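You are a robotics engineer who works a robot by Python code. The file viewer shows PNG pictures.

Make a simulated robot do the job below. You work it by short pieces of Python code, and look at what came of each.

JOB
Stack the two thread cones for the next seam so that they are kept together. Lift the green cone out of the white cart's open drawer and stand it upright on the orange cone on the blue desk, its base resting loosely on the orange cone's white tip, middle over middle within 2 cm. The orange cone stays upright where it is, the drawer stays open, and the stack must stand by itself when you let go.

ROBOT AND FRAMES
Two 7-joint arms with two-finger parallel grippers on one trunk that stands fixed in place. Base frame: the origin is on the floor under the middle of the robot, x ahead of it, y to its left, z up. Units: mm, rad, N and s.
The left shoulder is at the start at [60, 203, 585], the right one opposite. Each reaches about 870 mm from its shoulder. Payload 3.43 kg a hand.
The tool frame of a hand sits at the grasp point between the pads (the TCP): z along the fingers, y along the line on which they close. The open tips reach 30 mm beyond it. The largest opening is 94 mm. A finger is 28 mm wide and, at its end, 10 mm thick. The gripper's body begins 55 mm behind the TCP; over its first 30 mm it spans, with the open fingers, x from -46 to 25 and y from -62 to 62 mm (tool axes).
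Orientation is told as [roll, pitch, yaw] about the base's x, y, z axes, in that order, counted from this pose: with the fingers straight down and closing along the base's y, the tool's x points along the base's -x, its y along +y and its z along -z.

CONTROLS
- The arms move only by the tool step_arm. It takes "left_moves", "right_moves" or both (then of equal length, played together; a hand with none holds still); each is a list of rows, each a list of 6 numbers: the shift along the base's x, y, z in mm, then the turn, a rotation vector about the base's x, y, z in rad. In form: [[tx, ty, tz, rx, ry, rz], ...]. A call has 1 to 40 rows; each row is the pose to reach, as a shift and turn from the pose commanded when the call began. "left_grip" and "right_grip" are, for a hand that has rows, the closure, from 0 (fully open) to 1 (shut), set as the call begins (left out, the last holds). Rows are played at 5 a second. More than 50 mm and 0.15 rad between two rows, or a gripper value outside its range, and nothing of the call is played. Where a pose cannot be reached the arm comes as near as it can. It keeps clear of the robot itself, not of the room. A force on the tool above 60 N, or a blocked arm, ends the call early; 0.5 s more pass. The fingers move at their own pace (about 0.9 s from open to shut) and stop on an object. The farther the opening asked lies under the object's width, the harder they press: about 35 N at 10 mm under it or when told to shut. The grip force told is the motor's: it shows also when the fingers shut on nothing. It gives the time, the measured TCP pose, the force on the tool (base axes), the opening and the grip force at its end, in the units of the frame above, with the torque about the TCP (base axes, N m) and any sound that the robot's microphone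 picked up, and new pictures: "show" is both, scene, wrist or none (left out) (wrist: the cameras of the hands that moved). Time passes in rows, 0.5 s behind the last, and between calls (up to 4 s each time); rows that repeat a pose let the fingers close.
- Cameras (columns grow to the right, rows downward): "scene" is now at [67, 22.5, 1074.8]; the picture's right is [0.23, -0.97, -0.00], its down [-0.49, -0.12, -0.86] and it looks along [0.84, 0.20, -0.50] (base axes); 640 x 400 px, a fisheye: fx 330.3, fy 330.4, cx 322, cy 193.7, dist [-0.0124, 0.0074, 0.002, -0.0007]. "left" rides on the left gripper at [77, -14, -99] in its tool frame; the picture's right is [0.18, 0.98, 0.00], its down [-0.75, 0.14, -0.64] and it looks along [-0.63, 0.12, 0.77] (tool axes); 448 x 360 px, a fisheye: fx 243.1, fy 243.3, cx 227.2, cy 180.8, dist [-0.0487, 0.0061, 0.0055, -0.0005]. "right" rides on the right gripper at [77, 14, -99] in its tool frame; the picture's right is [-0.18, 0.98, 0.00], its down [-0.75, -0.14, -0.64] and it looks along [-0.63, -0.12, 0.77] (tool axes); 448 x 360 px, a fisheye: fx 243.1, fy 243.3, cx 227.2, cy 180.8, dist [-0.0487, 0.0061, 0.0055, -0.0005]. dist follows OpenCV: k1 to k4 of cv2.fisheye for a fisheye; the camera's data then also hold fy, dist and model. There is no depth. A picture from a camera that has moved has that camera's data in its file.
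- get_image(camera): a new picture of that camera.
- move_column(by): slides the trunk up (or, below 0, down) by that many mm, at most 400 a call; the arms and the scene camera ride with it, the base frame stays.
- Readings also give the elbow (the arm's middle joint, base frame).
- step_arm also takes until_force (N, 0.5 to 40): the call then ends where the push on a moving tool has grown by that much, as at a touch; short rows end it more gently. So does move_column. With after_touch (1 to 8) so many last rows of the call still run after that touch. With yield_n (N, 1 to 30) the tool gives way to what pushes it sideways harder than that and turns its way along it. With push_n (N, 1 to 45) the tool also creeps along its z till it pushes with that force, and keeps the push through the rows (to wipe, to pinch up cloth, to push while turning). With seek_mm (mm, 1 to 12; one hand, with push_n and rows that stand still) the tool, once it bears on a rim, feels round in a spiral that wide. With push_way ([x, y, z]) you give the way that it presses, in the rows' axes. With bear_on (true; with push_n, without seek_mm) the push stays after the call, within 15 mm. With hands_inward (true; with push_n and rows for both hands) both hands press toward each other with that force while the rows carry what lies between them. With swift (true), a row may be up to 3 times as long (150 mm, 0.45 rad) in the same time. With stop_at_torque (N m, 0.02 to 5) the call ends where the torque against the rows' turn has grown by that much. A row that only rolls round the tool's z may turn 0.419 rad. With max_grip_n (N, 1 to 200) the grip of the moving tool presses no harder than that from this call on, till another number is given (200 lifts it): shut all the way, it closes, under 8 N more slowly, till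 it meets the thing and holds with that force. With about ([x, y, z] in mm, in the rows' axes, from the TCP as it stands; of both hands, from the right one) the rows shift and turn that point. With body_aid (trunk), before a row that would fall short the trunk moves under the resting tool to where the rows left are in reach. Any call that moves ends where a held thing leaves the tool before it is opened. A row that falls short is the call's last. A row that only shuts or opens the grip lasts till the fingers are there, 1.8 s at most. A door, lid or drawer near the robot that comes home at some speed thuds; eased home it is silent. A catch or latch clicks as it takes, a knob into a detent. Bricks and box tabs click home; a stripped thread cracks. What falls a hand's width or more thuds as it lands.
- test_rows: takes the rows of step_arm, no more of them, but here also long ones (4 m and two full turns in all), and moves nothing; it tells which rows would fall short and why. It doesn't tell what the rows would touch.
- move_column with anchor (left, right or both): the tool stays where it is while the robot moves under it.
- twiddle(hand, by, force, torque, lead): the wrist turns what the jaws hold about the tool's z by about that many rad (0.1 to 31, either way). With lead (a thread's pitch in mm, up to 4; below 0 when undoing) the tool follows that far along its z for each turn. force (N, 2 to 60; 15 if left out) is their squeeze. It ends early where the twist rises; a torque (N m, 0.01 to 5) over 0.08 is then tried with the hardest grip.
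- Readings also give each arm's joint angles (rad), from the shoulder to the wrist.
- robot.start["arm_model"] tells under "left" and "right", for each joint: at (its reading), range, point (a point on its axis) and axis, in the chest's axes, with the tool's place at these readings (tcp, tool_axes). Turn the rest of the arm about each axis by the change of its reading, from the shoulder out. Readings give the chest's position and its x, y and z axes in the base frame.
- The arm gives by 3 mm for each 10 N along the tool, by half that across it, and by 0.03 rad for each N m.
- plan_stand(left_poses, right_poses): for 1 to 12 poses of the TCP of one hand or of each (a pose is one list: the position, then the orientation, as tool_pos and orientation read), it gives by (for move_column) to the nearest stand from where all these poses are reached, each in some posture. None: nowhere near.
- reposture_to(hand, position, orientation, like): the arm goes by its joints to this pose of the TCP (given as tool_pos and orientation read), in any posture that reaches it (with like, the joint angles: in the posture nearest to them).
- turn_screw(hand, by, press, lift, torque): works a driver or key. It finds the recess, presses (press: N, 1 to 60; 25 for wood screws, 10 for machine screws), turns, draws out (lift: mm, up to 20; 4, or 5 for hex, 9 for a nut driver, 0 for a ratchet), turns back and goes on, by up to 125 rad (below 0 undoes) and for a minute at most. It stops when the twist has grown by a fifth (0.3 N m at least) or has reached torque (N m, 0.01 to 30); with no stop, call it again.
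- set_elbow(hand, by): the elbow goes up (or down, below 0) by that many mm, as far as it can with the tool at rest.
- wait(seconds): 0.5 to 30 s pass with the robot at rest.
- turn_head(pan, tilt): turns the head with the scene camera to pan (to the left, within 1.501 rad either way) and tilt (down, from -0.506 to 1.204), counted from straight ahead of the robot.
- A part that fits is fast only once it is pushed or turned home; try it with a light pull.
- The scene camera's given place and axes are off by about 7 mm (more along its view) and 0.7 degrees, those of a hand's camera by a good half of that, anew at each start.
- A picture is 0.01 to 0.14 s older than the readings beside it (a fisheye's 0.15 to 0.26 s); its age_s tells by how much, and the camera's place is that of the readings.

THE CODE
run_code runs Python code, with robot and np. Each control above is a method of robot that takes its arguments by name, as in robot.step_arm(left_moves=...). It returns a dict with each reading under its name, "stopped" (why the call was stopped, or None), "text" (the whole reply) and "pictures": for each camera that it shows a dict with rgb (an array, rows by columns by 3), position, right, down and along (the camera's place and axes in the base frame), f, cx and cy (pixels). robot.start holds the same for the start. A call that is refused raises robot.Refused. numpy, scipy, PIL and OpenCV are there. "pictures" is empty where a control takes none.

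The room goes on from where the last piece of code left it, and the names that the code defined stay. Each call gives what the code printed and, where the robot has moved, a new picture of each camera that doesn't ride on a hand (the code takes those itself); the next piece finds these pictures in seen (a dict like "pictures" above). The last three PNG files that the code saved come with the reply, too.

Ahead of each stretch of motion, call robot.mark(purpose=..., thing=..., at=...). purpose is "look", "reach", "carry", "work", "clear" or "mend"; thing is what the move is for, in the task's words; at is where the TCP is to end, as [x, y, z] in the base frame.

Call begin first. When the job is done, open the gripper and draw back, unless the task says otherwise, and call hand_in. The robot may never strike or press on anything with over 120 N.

Request:
begin()

```text
The code runs in /workdir/runs/start0.
clock: 0.0
left_tool_pos: [424.9, 202.5, 860.8]
left_orientation: [-0.001, 0.002, 0.001]
left_wrist_force: [0.0, 0.0, 0.6]
left_ft_torque: [-0.02, 0.01, -0.01]
left_grip_width: 93.8
left_gripper_force: 0.1
left_joint angles: [-0.414, 0.194, 0.014, 1.11, -0.347, 1.965, 0.312]
left_elbow: [153.4, 278.0, 908.5]
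right_tool_pos: [426.8, -203.4, 859.1]
right_orientation: [0.0, 0.001, -0.002]
right_wrist_force: [-0.3, -0.4, 0.3]
right_ft_torque: [-0.02, 0.0, -0.03]
right_grip_width: 93.9
right_gripper_force: 0.0
right_joint angles: [-0.201, 0.197, 0.291, 1.117, -0.396, 1.976, 0.36]
right_elbow: [156.7, -288.6, 904.8]
trunk travel left (down, up): [-140.0, 110.0]
chest position: [1.2, 0.8, 589.8]
chest axes: [[1.0, 0.0, -0.002], [0.0, 1.0, 0.0], [0.002, 0.0, 1.0]]
head pan, tilt: [0.234, 0.524]
at 0 s; pictures: scene
```

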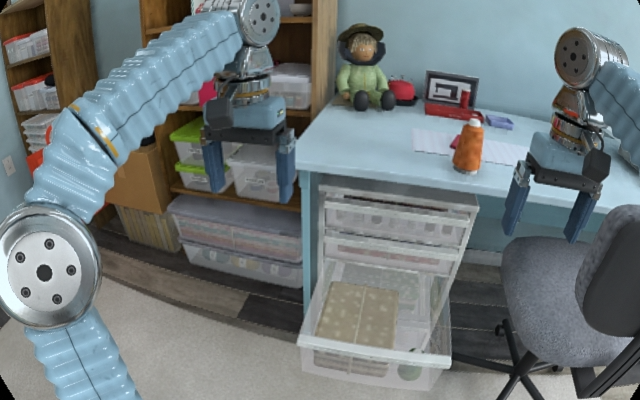

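```python
from PIL import Image
import cv2, json
s=robot.start
print(s.keys())
for k,v in s.items():
    if k not in('pictures','text'): print(k,v)
p=s['pictures']['scene']
print({k:v for k,v in p.items() if k!='rgb'})
def save(p,name,sc=2,crop=None):
    im=Image.fromarray(np.asarray(p['rgb']).astype(np.uint8))
    if crop: im=im.crop(crop)
    im=im.resize((int(im.width*sc),int(im.height*sc)),Image.LANCZOS); im.save(name)
save(p,'scene.png',2.5)
r=robot.get_image(camera='right'); print(r.keys()); pr=r['pictures']['right']; save(pr,'right.png')
l=robot.get_image(camera='left'); pl=l['pictures']['left']; save(pl,'left.png')
print({k:v for k,v in pr.items() if k!='rgb'})
```

```text
dict_keys(['stopped', 'text', 'clock', 'left_tool_pos', 'left_orientation', 'left_wrist_force', 'left_ft_torque', 'left_grip_width', 'left_gripper_force', 'left_joint angles', 'left_elbow', 'right_tool_pos', 'right_orientation', 'right_wrist_force', 'right_ft_torque', 'right_grip_width', 'right_gripper_force', 'right_joint angles', 'right_elbow', 'trunk travel left (down, up)', 'chest position', 'chest axes', 'head pan, tilt', 'pictures', 'arm_model'])
stopped None
clock 0.0
left_tool_pos [424.9, 202.5, 860.8]
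left_orientation [-0.001, 0.002, 0.001]
left_wrist_force [0.0, 0.0, 0.6]
left_ft_torque [-0.02, 0.01, -0.01]
left_grip_width 93.8
left_gripper_force 0.1
left_joint angles [-0.414, 0.194, 0.014, 1.11, -0.347, 1.965, 0.312]
left_elbow [153.4, 278.0, 908.5]
right_tool_pos [426.8, -203.4, 859.1]
right_orientation [0.0, 0.001, -0.002]
right_wrist_force [-0.3, -0.4, 0.3]
right_ft_torque [-0.02, 0.0, -0.03]
right_grip_width 93.9
right_gripper_force 0.0
right_joint angles [-0.201, 0.197, 0.291, 1.117, -0.396, 1.976, 0.36]
right_elbow [156.7, -288.6, 904.8]
trunk travel left (down, up) [-140.0, 110.0]
chest position [1.2, 0.8, 589.8]
chest axes [[1.0, 0.0, -0.002], [0.0, 1.0, 0.0], [0.002, 0.0, 1.0]]
head pan, tilt [0.234, 0.524]
arm_model {'left': {'at': [-0.41329, 0.19443, 0.01379, 1.10933, -0.34802, 1.96472, 0.31259], 'range': [[-2.25147, 2.25147], [-1.46608, 2.05949], [-2.56563, 2.56563], [0.03491, 2.56563], [-2.86234, 2.86234], [-2.00713, 2.00713], [-3.00197, 3.00197]], 'point': [[59.1, 147.3, -155.9], [58.8, 202.8, -3.8], [76.9, 230.0, 93.9], [151.5, 276.9, 320.3], [231.7, 264.0, 391.1], [420.8, 202.8, 474.3], [421.0, 202.8, 404.3]], 'axis': [[-0.0019, 0.3429, 0.9394], [0.4022, 0.8603, -0.3133], [-0.1751, -0.2636, -0.9486], [0.4146, 0.8542, -0.3138], [-0.8776, 0.284, -0.3863], [0.3076, 0.9515, 0.0008], [-0.0028, 0.0, 1.0]], 'slides': [False, False, False, False, False, False, False], 'tcp': [421.3, 202.8, 269.3], 'tool_axes': [[-1.0, 0.0, -0.0028], [0.0, 1.0, 0.0], [0.0028, 0.0, -1.0]]}, 'right': {'at': [-0.20054, 0.19775, 0.29077, 1.11771, -0.39689, 1.97536, 0.36006], 'range': [[-2.25147, 2.25147], [-1.46608, 2.05949], [-2.56563, 2.56563], [0.03491, 2.56563], [-2.86234, 2.86234], [-2.00713, 2.00713], [-3.00197, 3.00197]], 'point': [[59.1, -147.3, -155.9], [58.8, -202.8, -3.8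], [78.5, -233.6, 92.4], [155.8, -287.2, 316.5], [235.4, -272.4, 387.6], [420.6, -202.9, 473.0], [420.8, -202.9, 403.0]], 'axis': [[0.0019, 0.3429, -0.9394], [-0.1999, 0.9205, 0.3356], [0.1906, -0.2994, 0.9349], [-0.4671, 0.8099, 0.3547], [0.8597, 0.3223, 0.3963], [-0.3509, 0.9364, -0.0003], [0.0028, 0.0008, -1.0]], 'slides': [False, False, False, False, False, False, False], 'tcp': [421.2, -202.8, 268.0], 'tool_axes': [[-1.0, 0.0015, -0.0028], [0.0015, 1.0, 0.0008], [0.0028, 0.0008, -1.0]]}}
{'position': array([  67. ,   22.5, 1074.8]), 'right': array([ 2.317e-01, -9.728e-01, -5.000e-04]), 'down': array([-0.4883, -0.1159, -0.8649]), 'along': array([ 0.8413,  0.2006, -0.5019]), 'f': 330.3, 'cx': 322.0, 'cy': 193.7, 'fy': 330.4, 'dist': array([-0.0124,  0.0074,  0.002 , -0.0007]), 'model': 'fisheye', 'age_s': 0.205}
dict_keys(['stopped', 'text', 'taken', 'pictures'])
{'position': array([ 348. , -188.6,  958.5]), 'right': array([0.1852, 0.9827, 0.0013]), 'down': array([ 0.7532, -0.1428,  0.6421]), 'along': array([ 0.6312, -0.1179, -0.7666]), 'f': 243.1, 'cx': 227.2, 'cy': 180.8, 'fy': 243.3, 'dist': array([-0.0487,  0.0061,  0.0055, -0.0005]), 'model': 'fisheye', 'age_s': 0.229}
at 0 s; pictures: scene.png, right.png, left.png
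```

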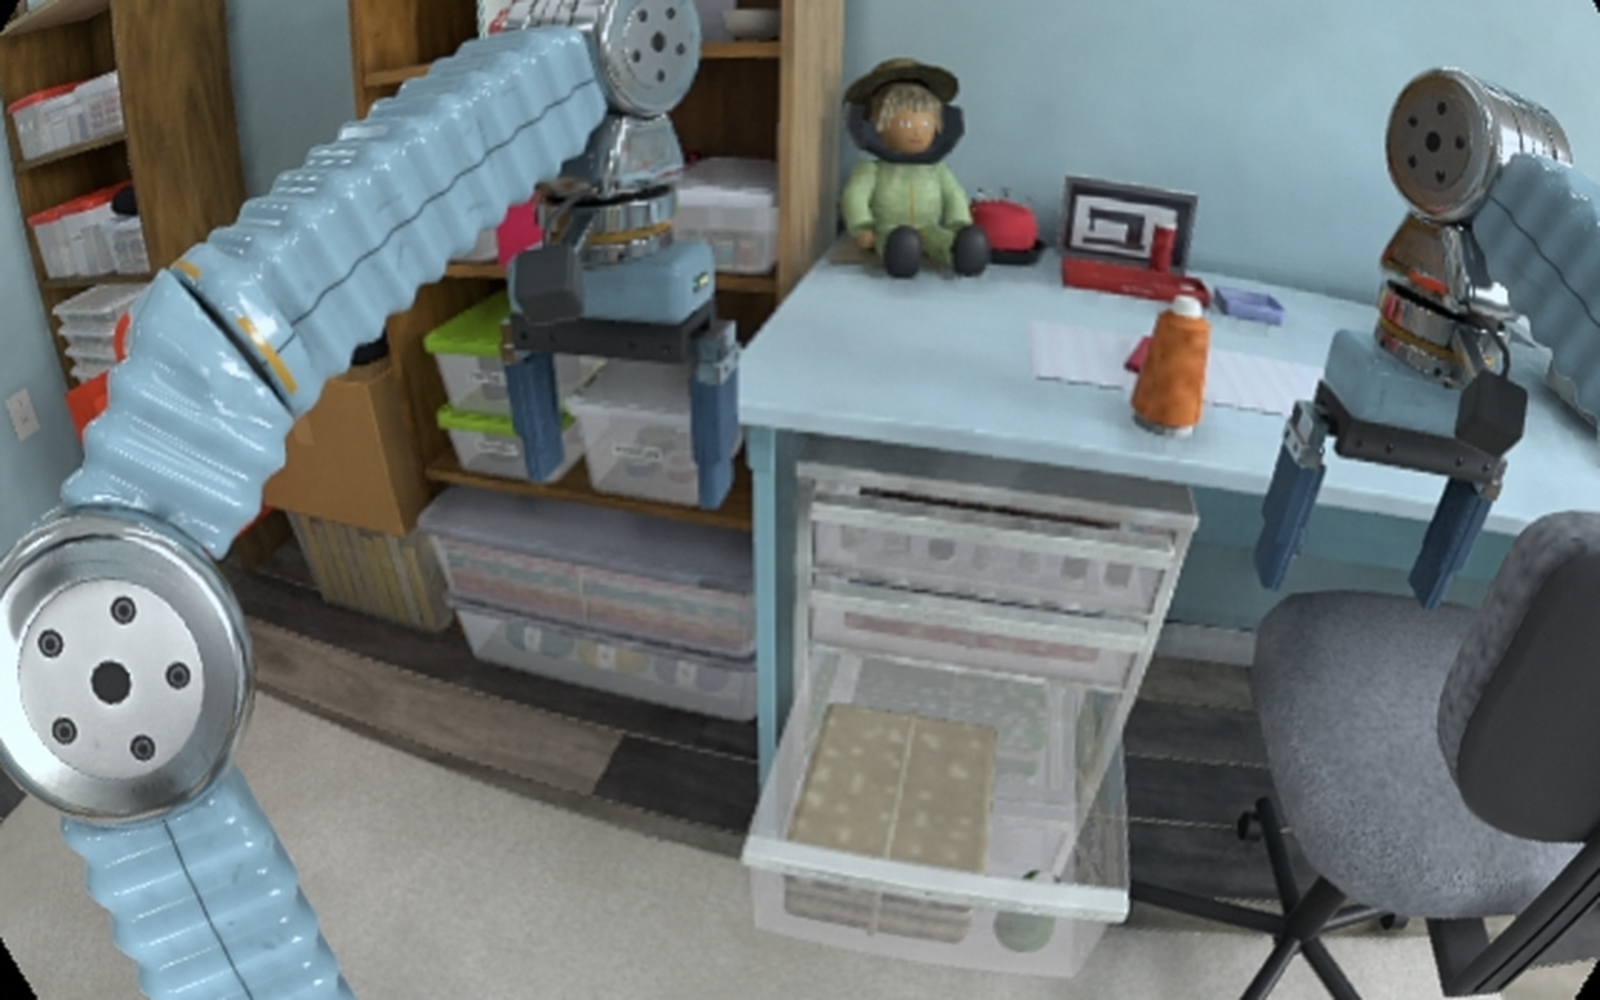

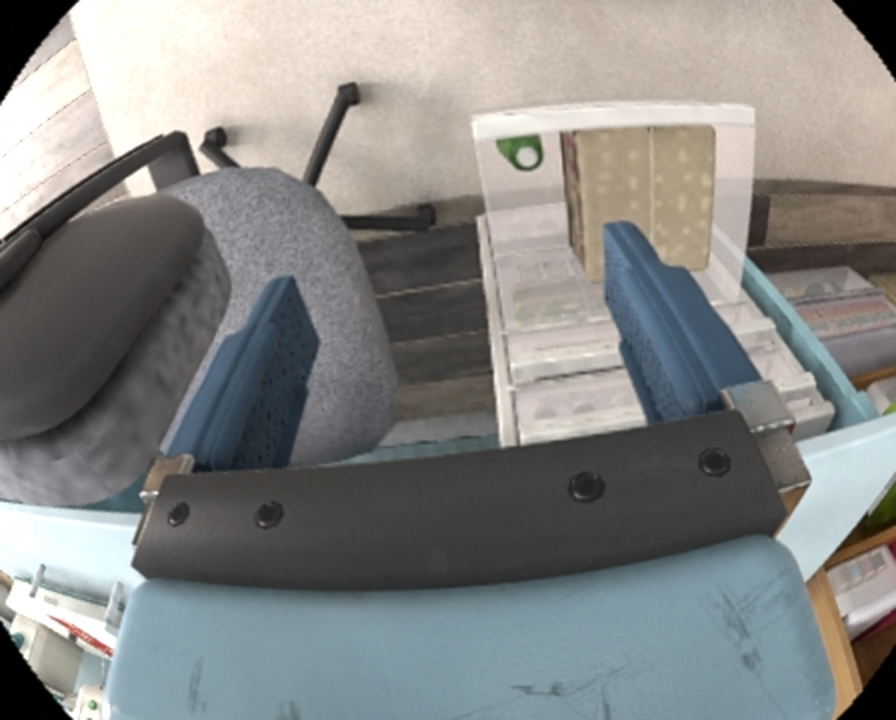

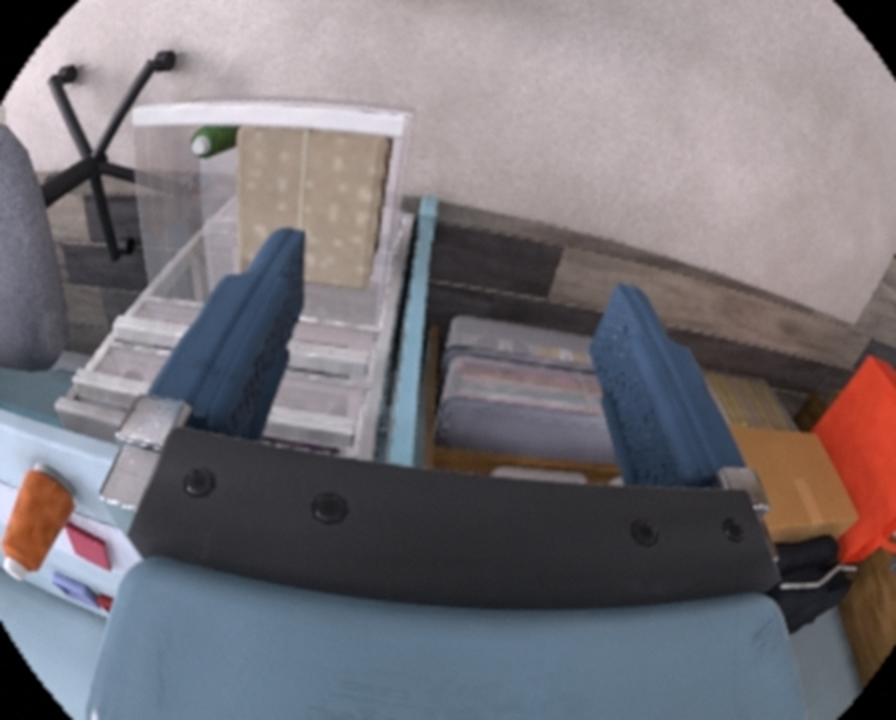

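```python
def ray(p,u,v):
    K=np.array([[p['f'],0,p['cx']],[0,p['fy'],p['cy']],[0,0,1.]])
    xd=(u-p['cx'])/p['f']; yd=(v-p['cy'])/p['fy']; td=np.hypot(xd,yd); k=p['dist']; t=td
    for i in range(30):
        t=td/(1+k[0]*t**2+k[1]*t**4+k[2]*t**6+k[3]*t**8)
    s=np.sin(t)/max(td,1e-9)
    d=xd*s*np.array(p['right'])+yd*s*np.array(p['down'])+np.cos(t)*np.array(p['along'])
    return np.array(p['position'],float),d/np.linalg.norm(d)
def proj(p,X):
    d=np.array(X,float)-p['position']; x=d@p['right']; y=d@p['down']; z=d@p['along']
    r=np.hypot(x,y); t=np.arctan2(r,z); k=p['dist']; td=t*(1+k[0]*t**2+k[1]*t**4+k[2]*t**6+k[3]*t**8)
    return np.array([p['cx']+p['f']*td*x/r,p['cy']+p['fy']*td*y/r])
def tri(*obs):
    A=np.zeros((3,3));b=np.zeros(3);R=[]
    for p,u,v in obs:
        o,d=ray(p,u,v);M=np.eye(3)-np.outer(d,d);A+=M;b+=M@o;R.append((o,M))
    X=np.linalg.solve(A,b)
    return X.round(1),[round(float(np.linalg.norm(M@(X-o))),1) for o,M in R]
def onz(p,u,v,z):
    o,d=ray(p,u,v);return (o+d*(z-o[2])/d[2]).round(1)
from PIL import ImageDraw
def zoom(p,name,crop,sc=8,step=10,marks=()):
    im=Image.fromarray(np.asarray(p['rgb']).astype(np.uint8)).crop(crop)
    im=im.resize((im.width*sc,im.height*sc),Image.BICUBIC); d=ImageDraw.Draw(im)
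    for u in range((crop[0]//step+1)*step,crop[2],step):
        x=(u-crop[0]+.5)*sc; d.line([(x,0),(x,8)],fill='red'); d.text((x+2,8),str(u),fill='red')
        for v in range((crop[1]//step+1)*step,crop[3],step):
            y=(v-crop[1]+.5)*sc; d.ellipse([x-1,y-1,x+1,y+1],fill='red')
    for v in range((crop[1]//step+1)*step,crop[3],step):
        y=(v-crop[1]+.5)*sc; d.line([(0,y),(8,y)],fill='red'); d.text((10,y-5),str(v),fill='red')
    for X in marks:
        u,v=proj(p,X); x=(u-crop[0]+.5)*sc;y=(v-crop[1]+.5)*sc; d.ellipse([x-2,y-2,x+2,y+2],fill='magenta')
    im.save(name)
ps=s['pictures']['scene']
zoom(pr,'a.png',(225,40,385,150),7)
zoom(pl,'b.png',(55,40,215,150),7)
zoom(ps,'c.png',(290,250,470,400),6)
```

```text
at 0 s; pictures: a.png, b.png, c.png
```

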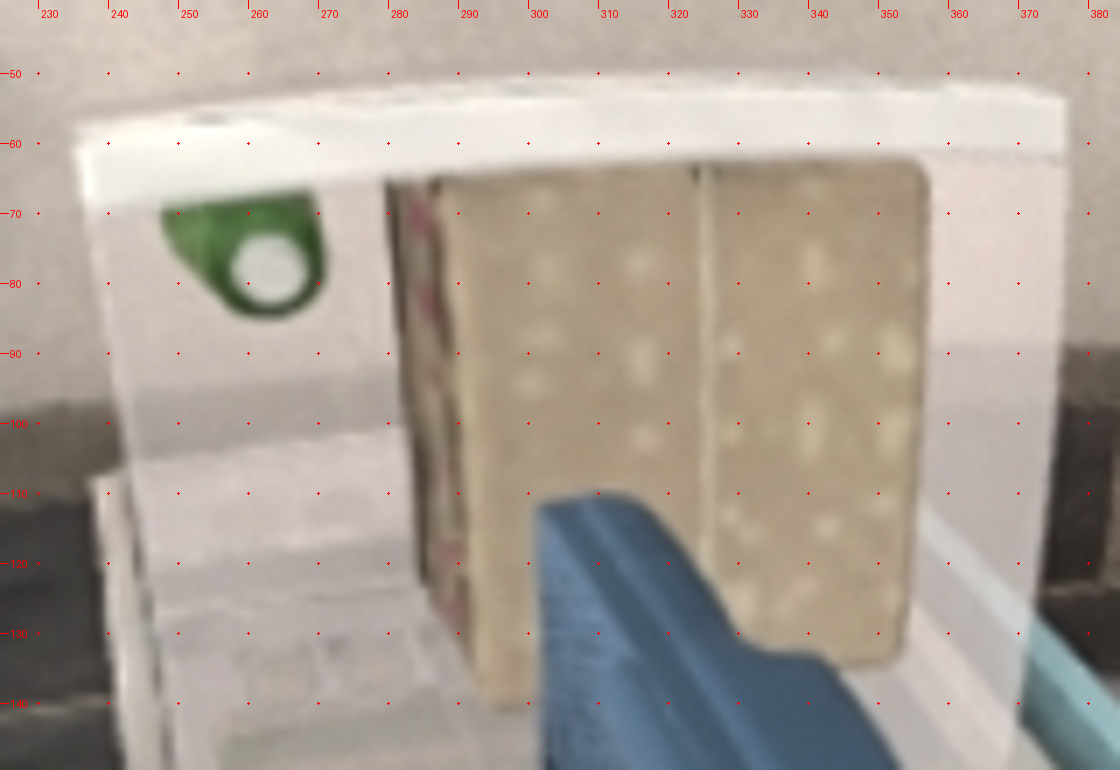

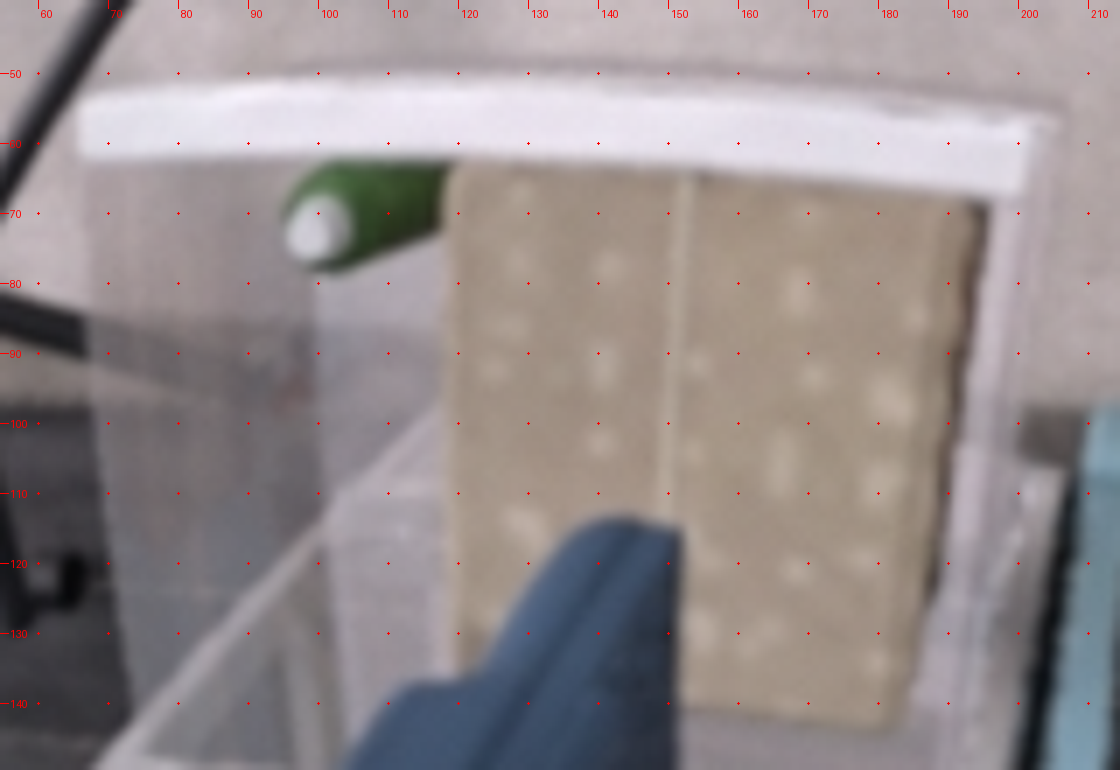

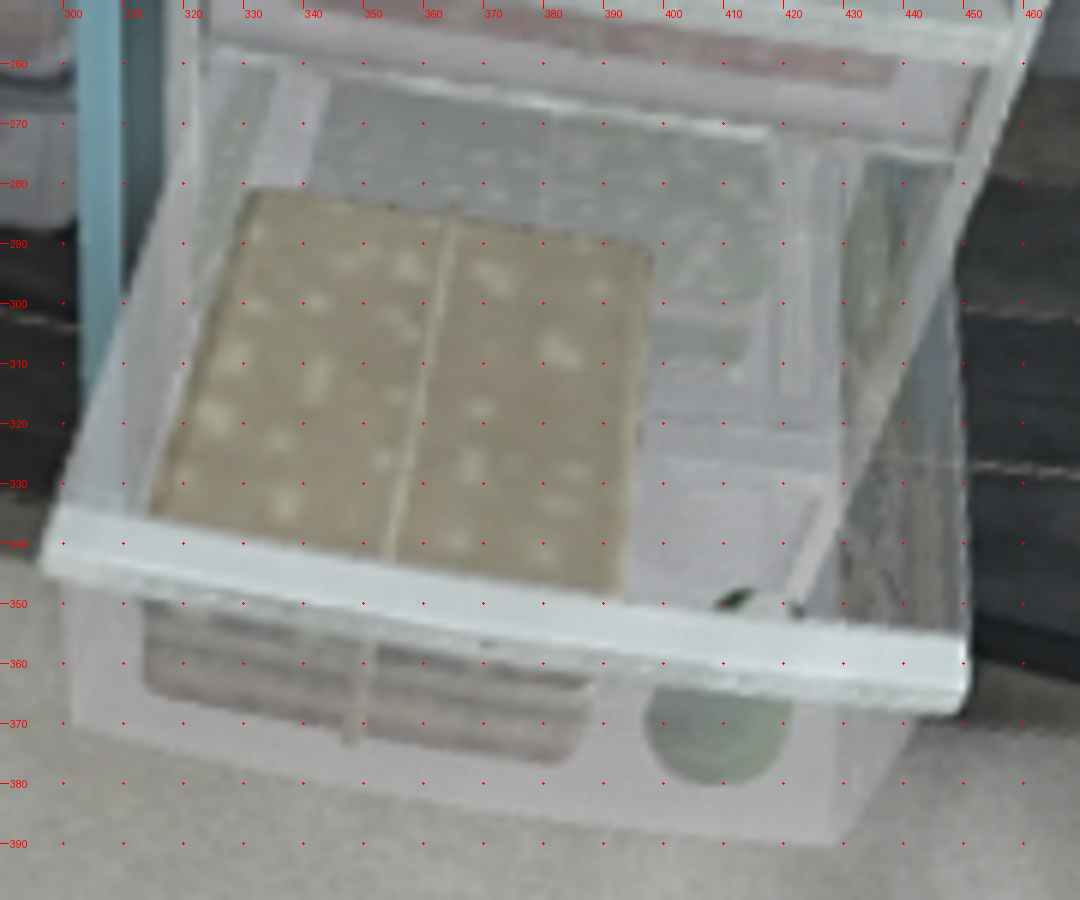

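```python
print('green tip',tri((pr,263.3,78.6),(pl,99,73)))
print('green tip',tri((pr,263.3,78.6),(pl,99,73),(ps,417.5,351)))
print('rim inner right',tri((pr,237,69.5),(pl,66,62),(ps,450.5,355.5)))
print('rim inner left',tri((pr,377,62),(pl,200.5,67.5),(ps,299.5,333.5)))
print('rim outer right',tri((pr,235.5,60),(pl,66,54),(ps,450.5,365)))
print('rim outer left',tri((pr,377,54),(pl,201.5,58),(ps,296.5,342)))
print('fabric far right',tri((pr,293,141.5),(ps,398.5,290.5)))
print('fabric far left',tri((pr,353,134),(pl,183,144),(ps,331,280.5)))
print('fabric string near',tri((pr,325.5,64),(pl,152.5,64.5)))
print('fabric spot',tri((pr,316,91.5),(pl,140.5,92),(ps,368,327)))
print('fabric spot',tri((pr,340.5,102),(pl,166.5,107),(ps,342,313.5)))
zoom(pl,'a.png',(0,215,80,320),9)
zoom(ps,'b.png',(420,100,520,200),9)
zoom(ps,'c.png',(280,100,640,300),4,20)
```

```text
green tip (array([ 527.4, -129.6,  365.8]), [1.3, 1.3])
green tip (array([ 526.3, -118.3,  384.4]), [14.1, 3.6, 16.9])
rim inner right (array([ 474.3, -178.6,  457. ]), [12.4, 3.3, 14.5])
rim inner left (array([476.7, 159.2, 453. ]), [11.6, 6.1, 16.8])
rim outer right (array([ 453.1, -179.1,  453.8]), [11.2, 2.7, 13.3])
rim outer left (array([455.2, 159.1, 451.5]), [10.8, 6.8, 16.5])
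fabric far right (array([739.3, -53.1, 366.3]), [15.7, 15.7])
fabric far left (array([717.3, 136.2, 389. ]), [14.5, 7.8, 21.5])
fabric string near (array([494.9,  31.4, 385.2]), [0.8, 0.8])
fabric spot (array([570.3,  11.4, 397.8]), [13.7, 5.3, 18.2])
fabric spot (array([606.8,  83.7, 392.4]), [12.2, 6.3, 17.9])
at 0 s; pictures: a.png, b.png, c.png
```

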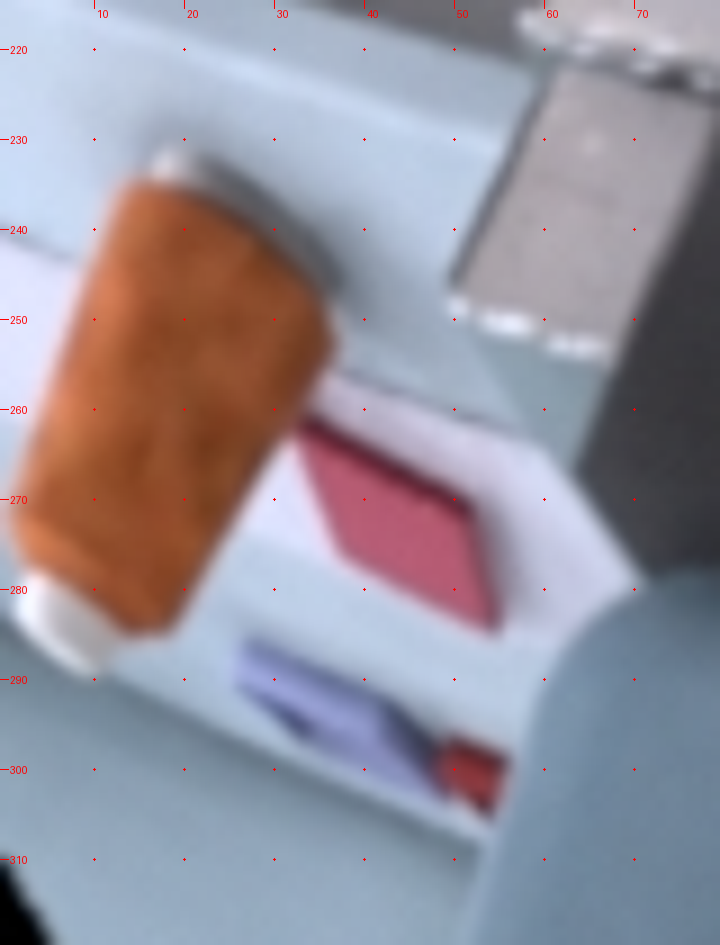

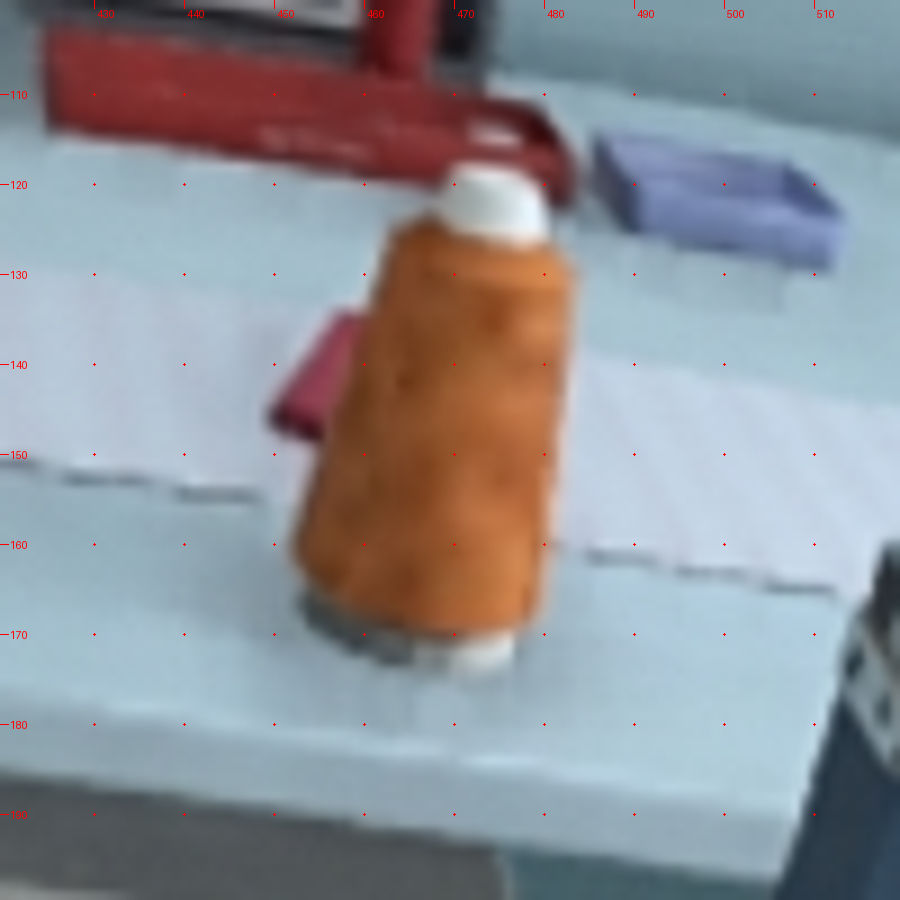

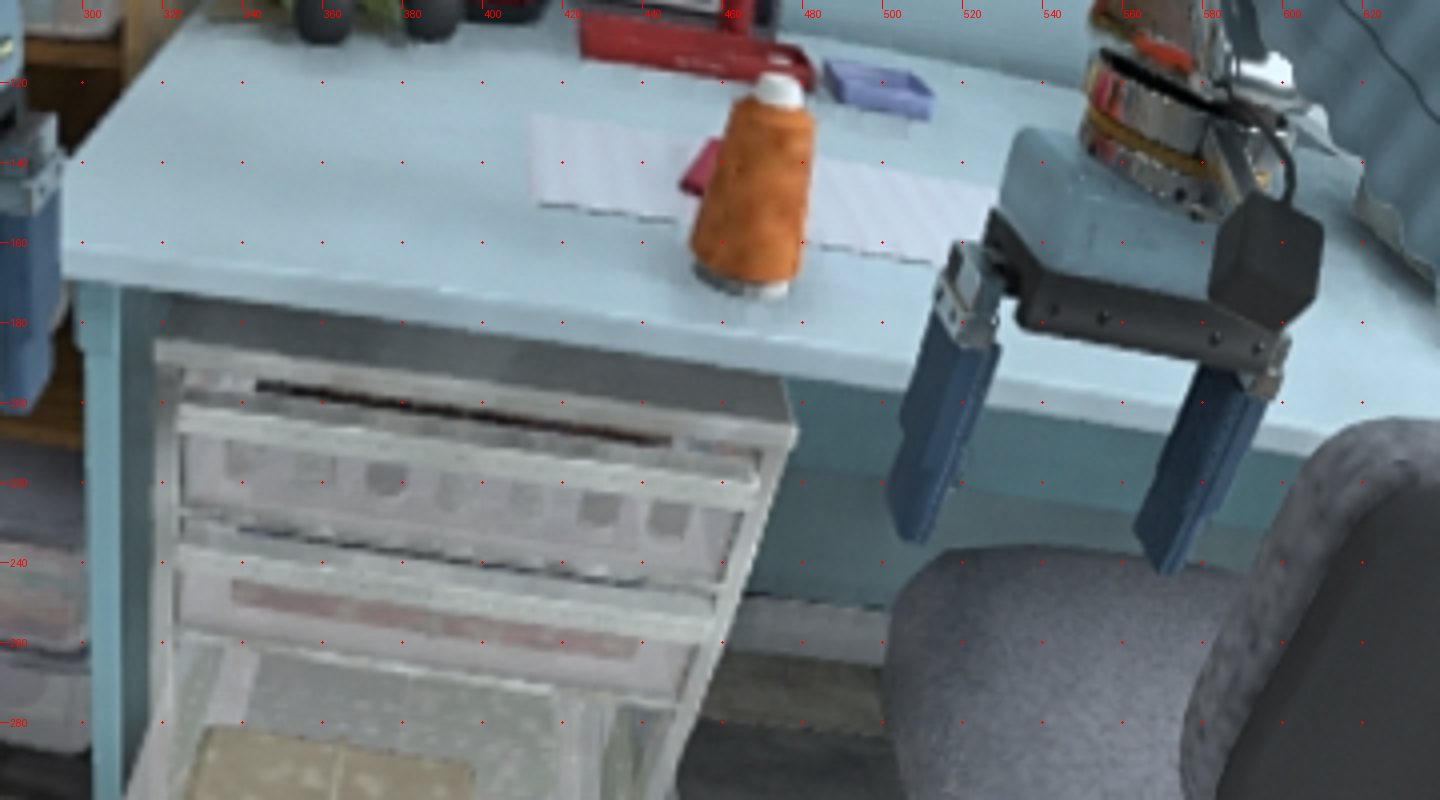

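```python
from scipy.spatial.transform import Rotation as Rot
R0=np.diag([-1.,1,-1])
def Rtool(o): return Rot.from_euler('xyz',o).as_matrix()@R0
def ori(R): return Rot.from_matrix(R@R0.T).as_euler('xyz')
print('orange tip',tri((pl,5,286),(ps,474.5,119.8)))
for nm,a,b in [('rim in r',(237,69.5),(66,62)),('rim in l',(377,62),(200.5,67.5)),('rim out r',(235.5,60),(66,54)),('rim out l',(377,54),(201.5,58))]:
    print(nm,tri((pr,*a),(pl,*b)))
def tips(r,h):
    T=np.array(r[h+'_tool_pos']);R=Rtool(r[h+'_orientation']);w=r[h+'_grip_width']/2
    return [T+R@np.array([x,sg*(w+t),30]) for sg in(1,-1) for x in(-7,7) for t in (0,10)]
zoom(ps,'a.png',(490,120,620,250),8,marks=tips(s,'right'))
zoom(ps,'b.png',(190,85,320,215),8,marks=tips(s,'left'))
zoom(pr,'c.png',(60,90,420,310),4,20,marks=tips(s,'right'))
```

```text
orange tip (array([ 714.3, -137.8,  895.7]), [5.6, 5.6])
rim in r (array([ 474.1, -190.3,  441.6]), [0.6, 0.6])
rim in l (array([476.1, 153.8, 440.3]), [0.3, 0.3])
rim out r (array([ 452.5, -189.6,  441.5]), [0.9, 0.9])
rim out l (array([454.4, 152.7, 441.5]), [0.9, 0.9])
at 0 s; pictures: a.png, b.png, c.png
```

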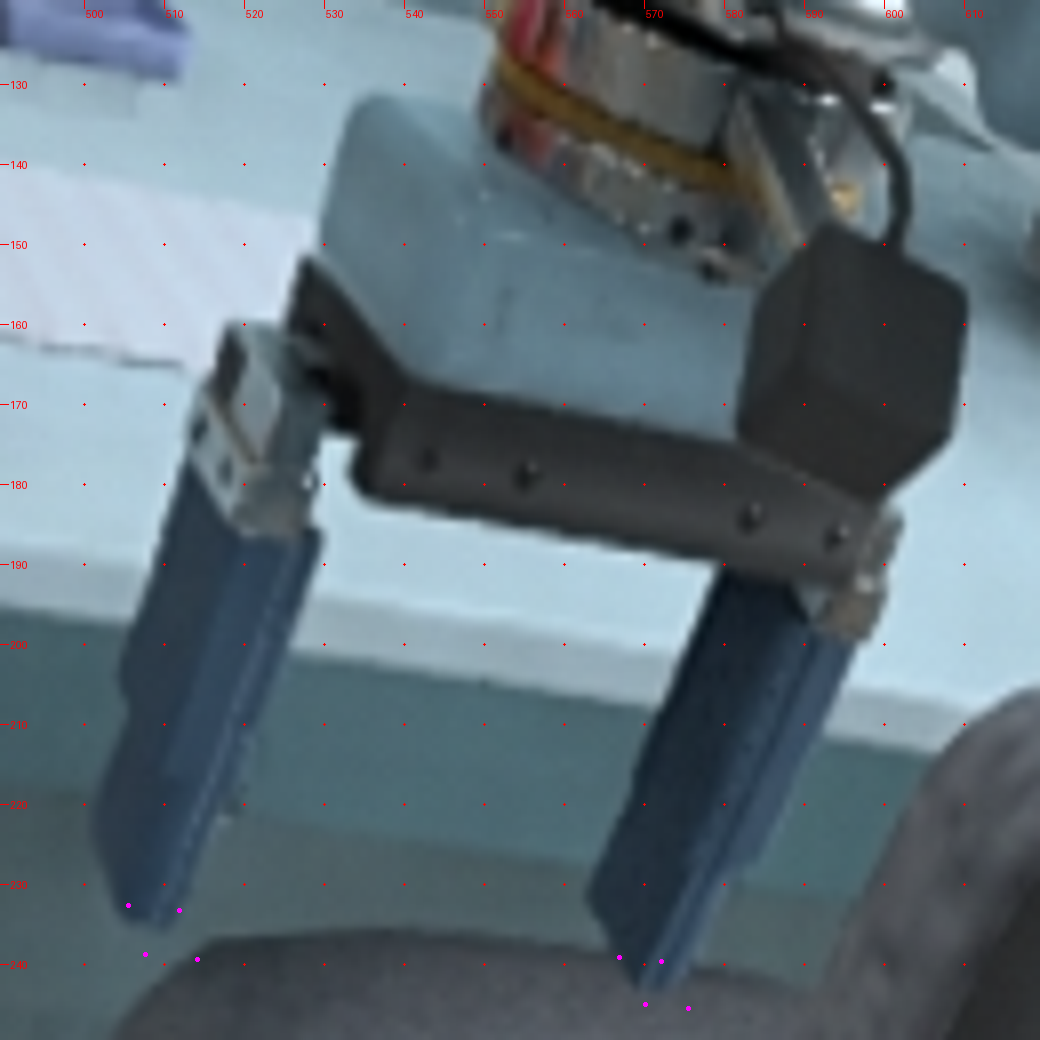

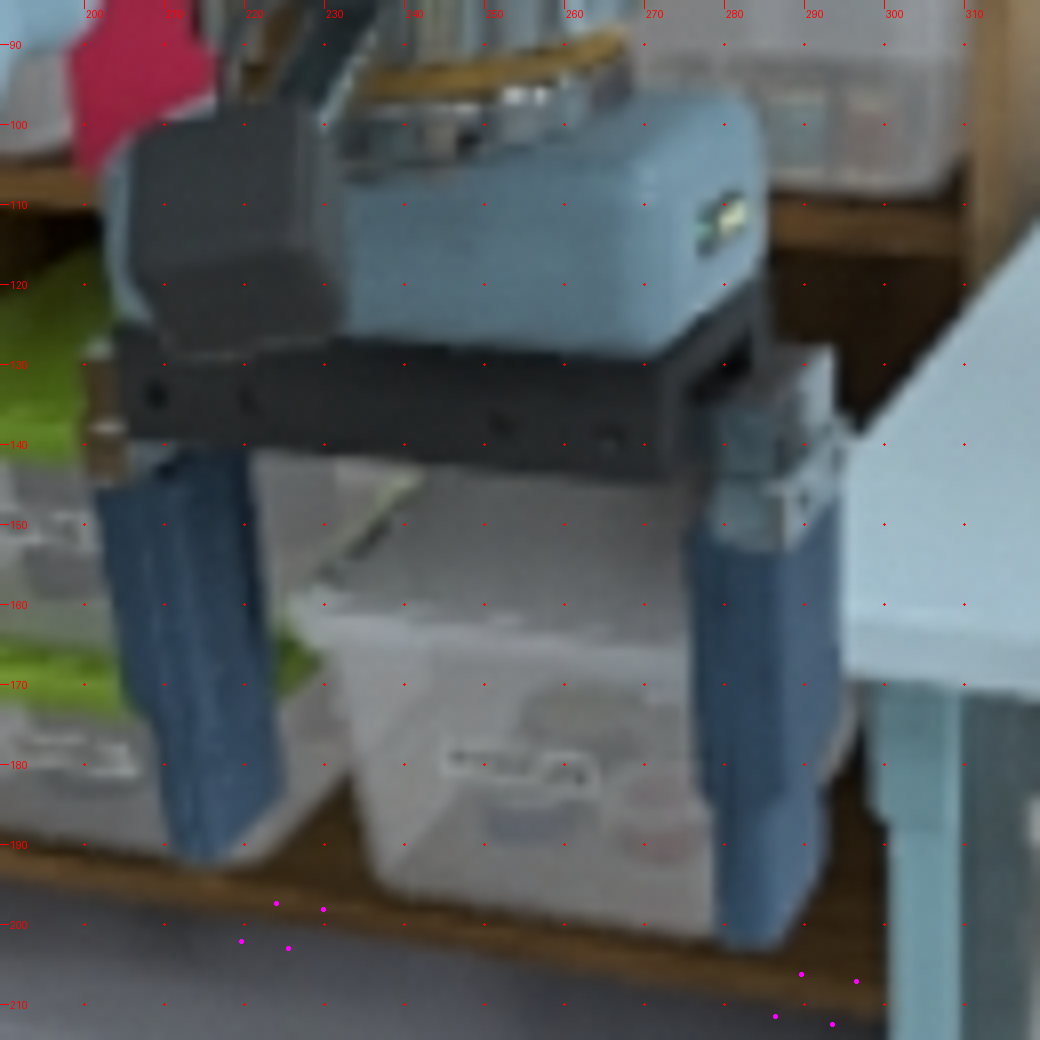

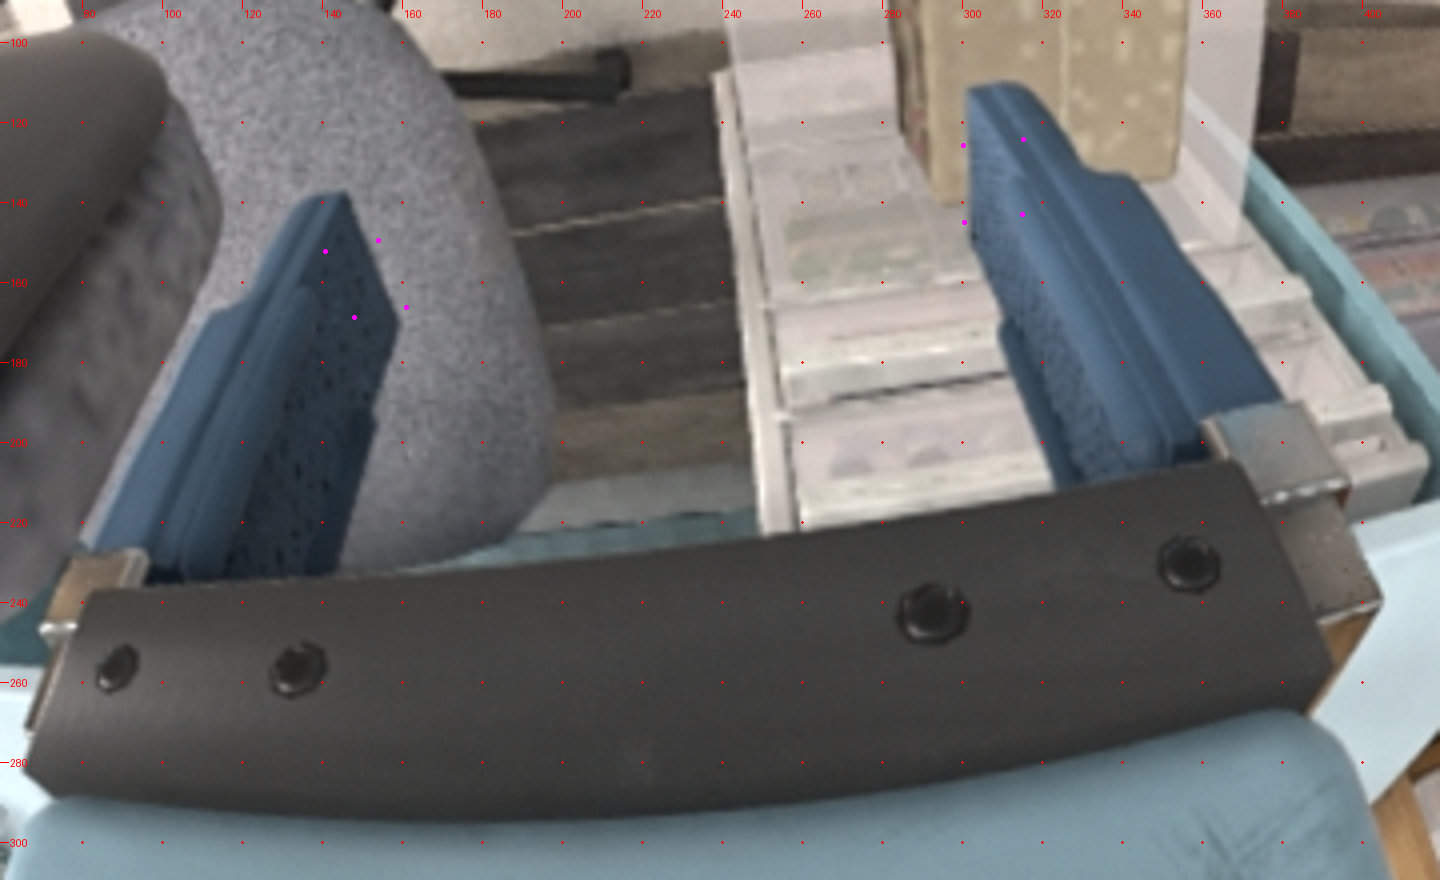

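```python
zoom(pl,'a.png',(0,0,448,360),3,20,marks=tips(s,'left'))
zoom(pr,'b.png',(0,0,448,360),3,20)
zoom(pl,'c.png',(90,90,400,290),5,10)
```

```text
at 0 s; pictures: a.png, b.png, c.png
```

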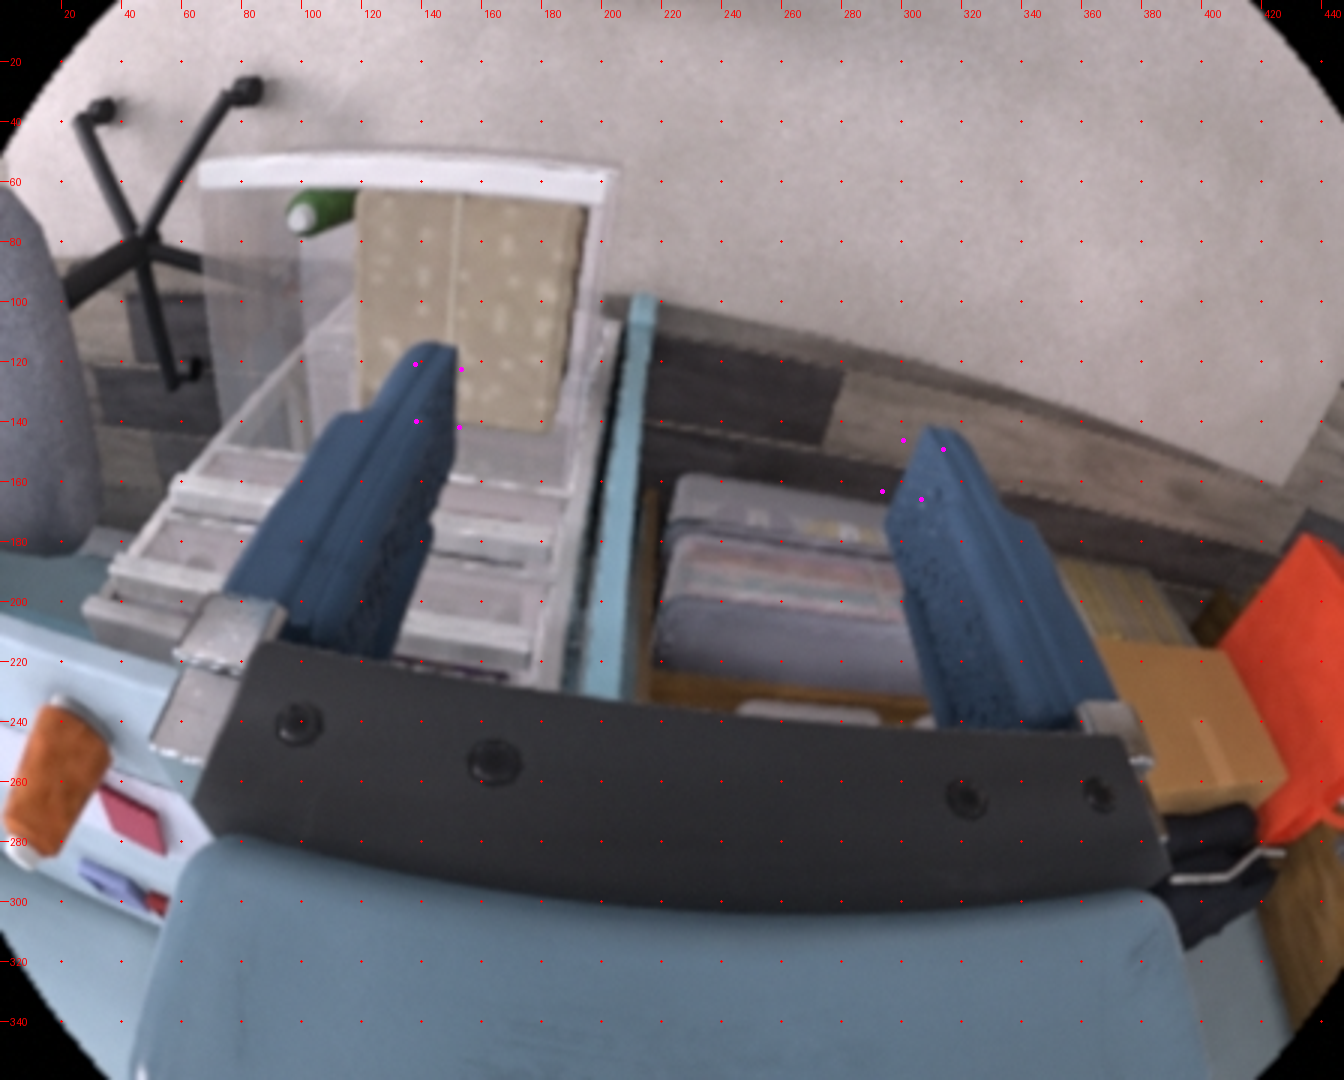

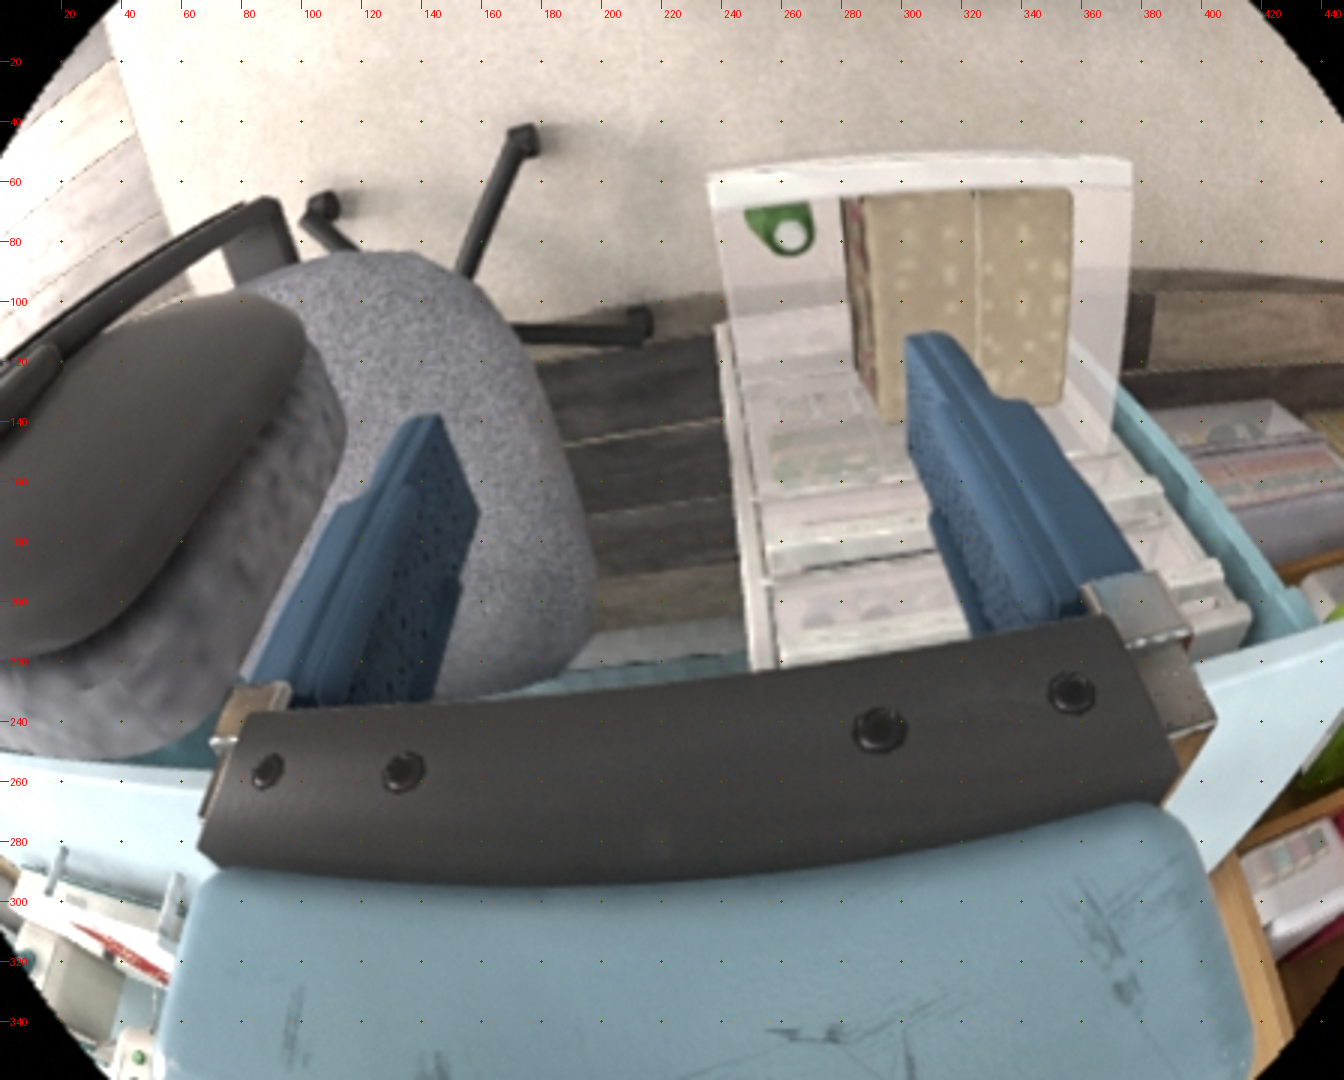

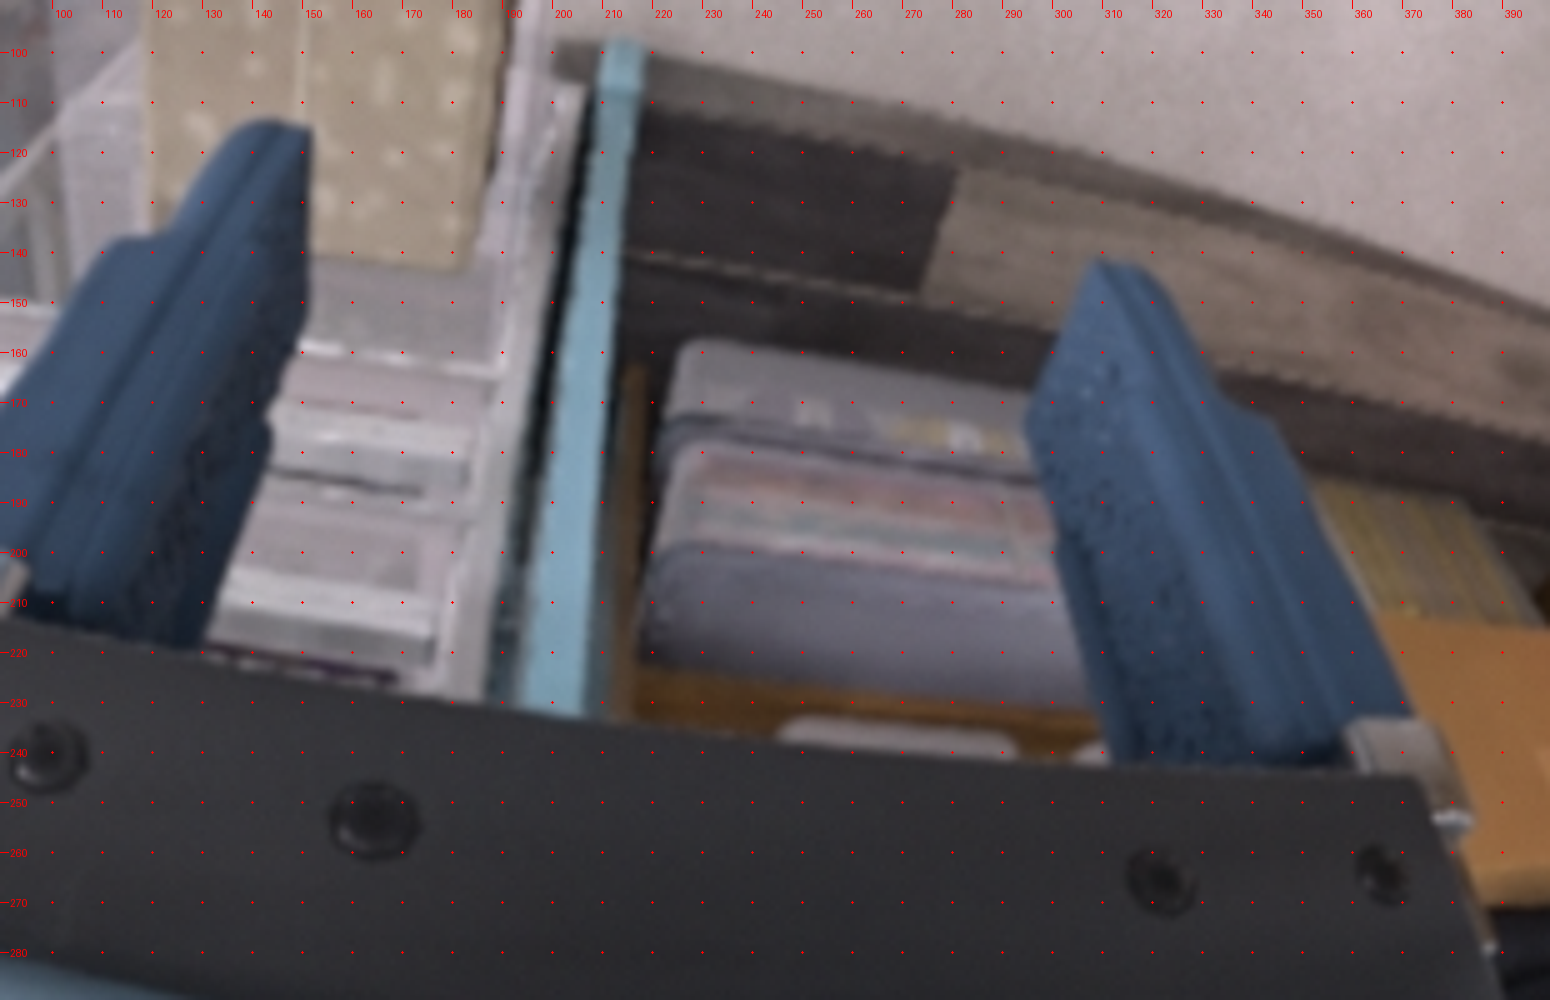

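```python
zoom(ps,'a.png',(200,260,320,350),8)
zoom(ps,'b.png',(440,180,640,400),5)
zoom(pr,'c.png',(350,70,448,230),7)
```

```text
at 0 s; pictures: a.png, b.png, c.png
```

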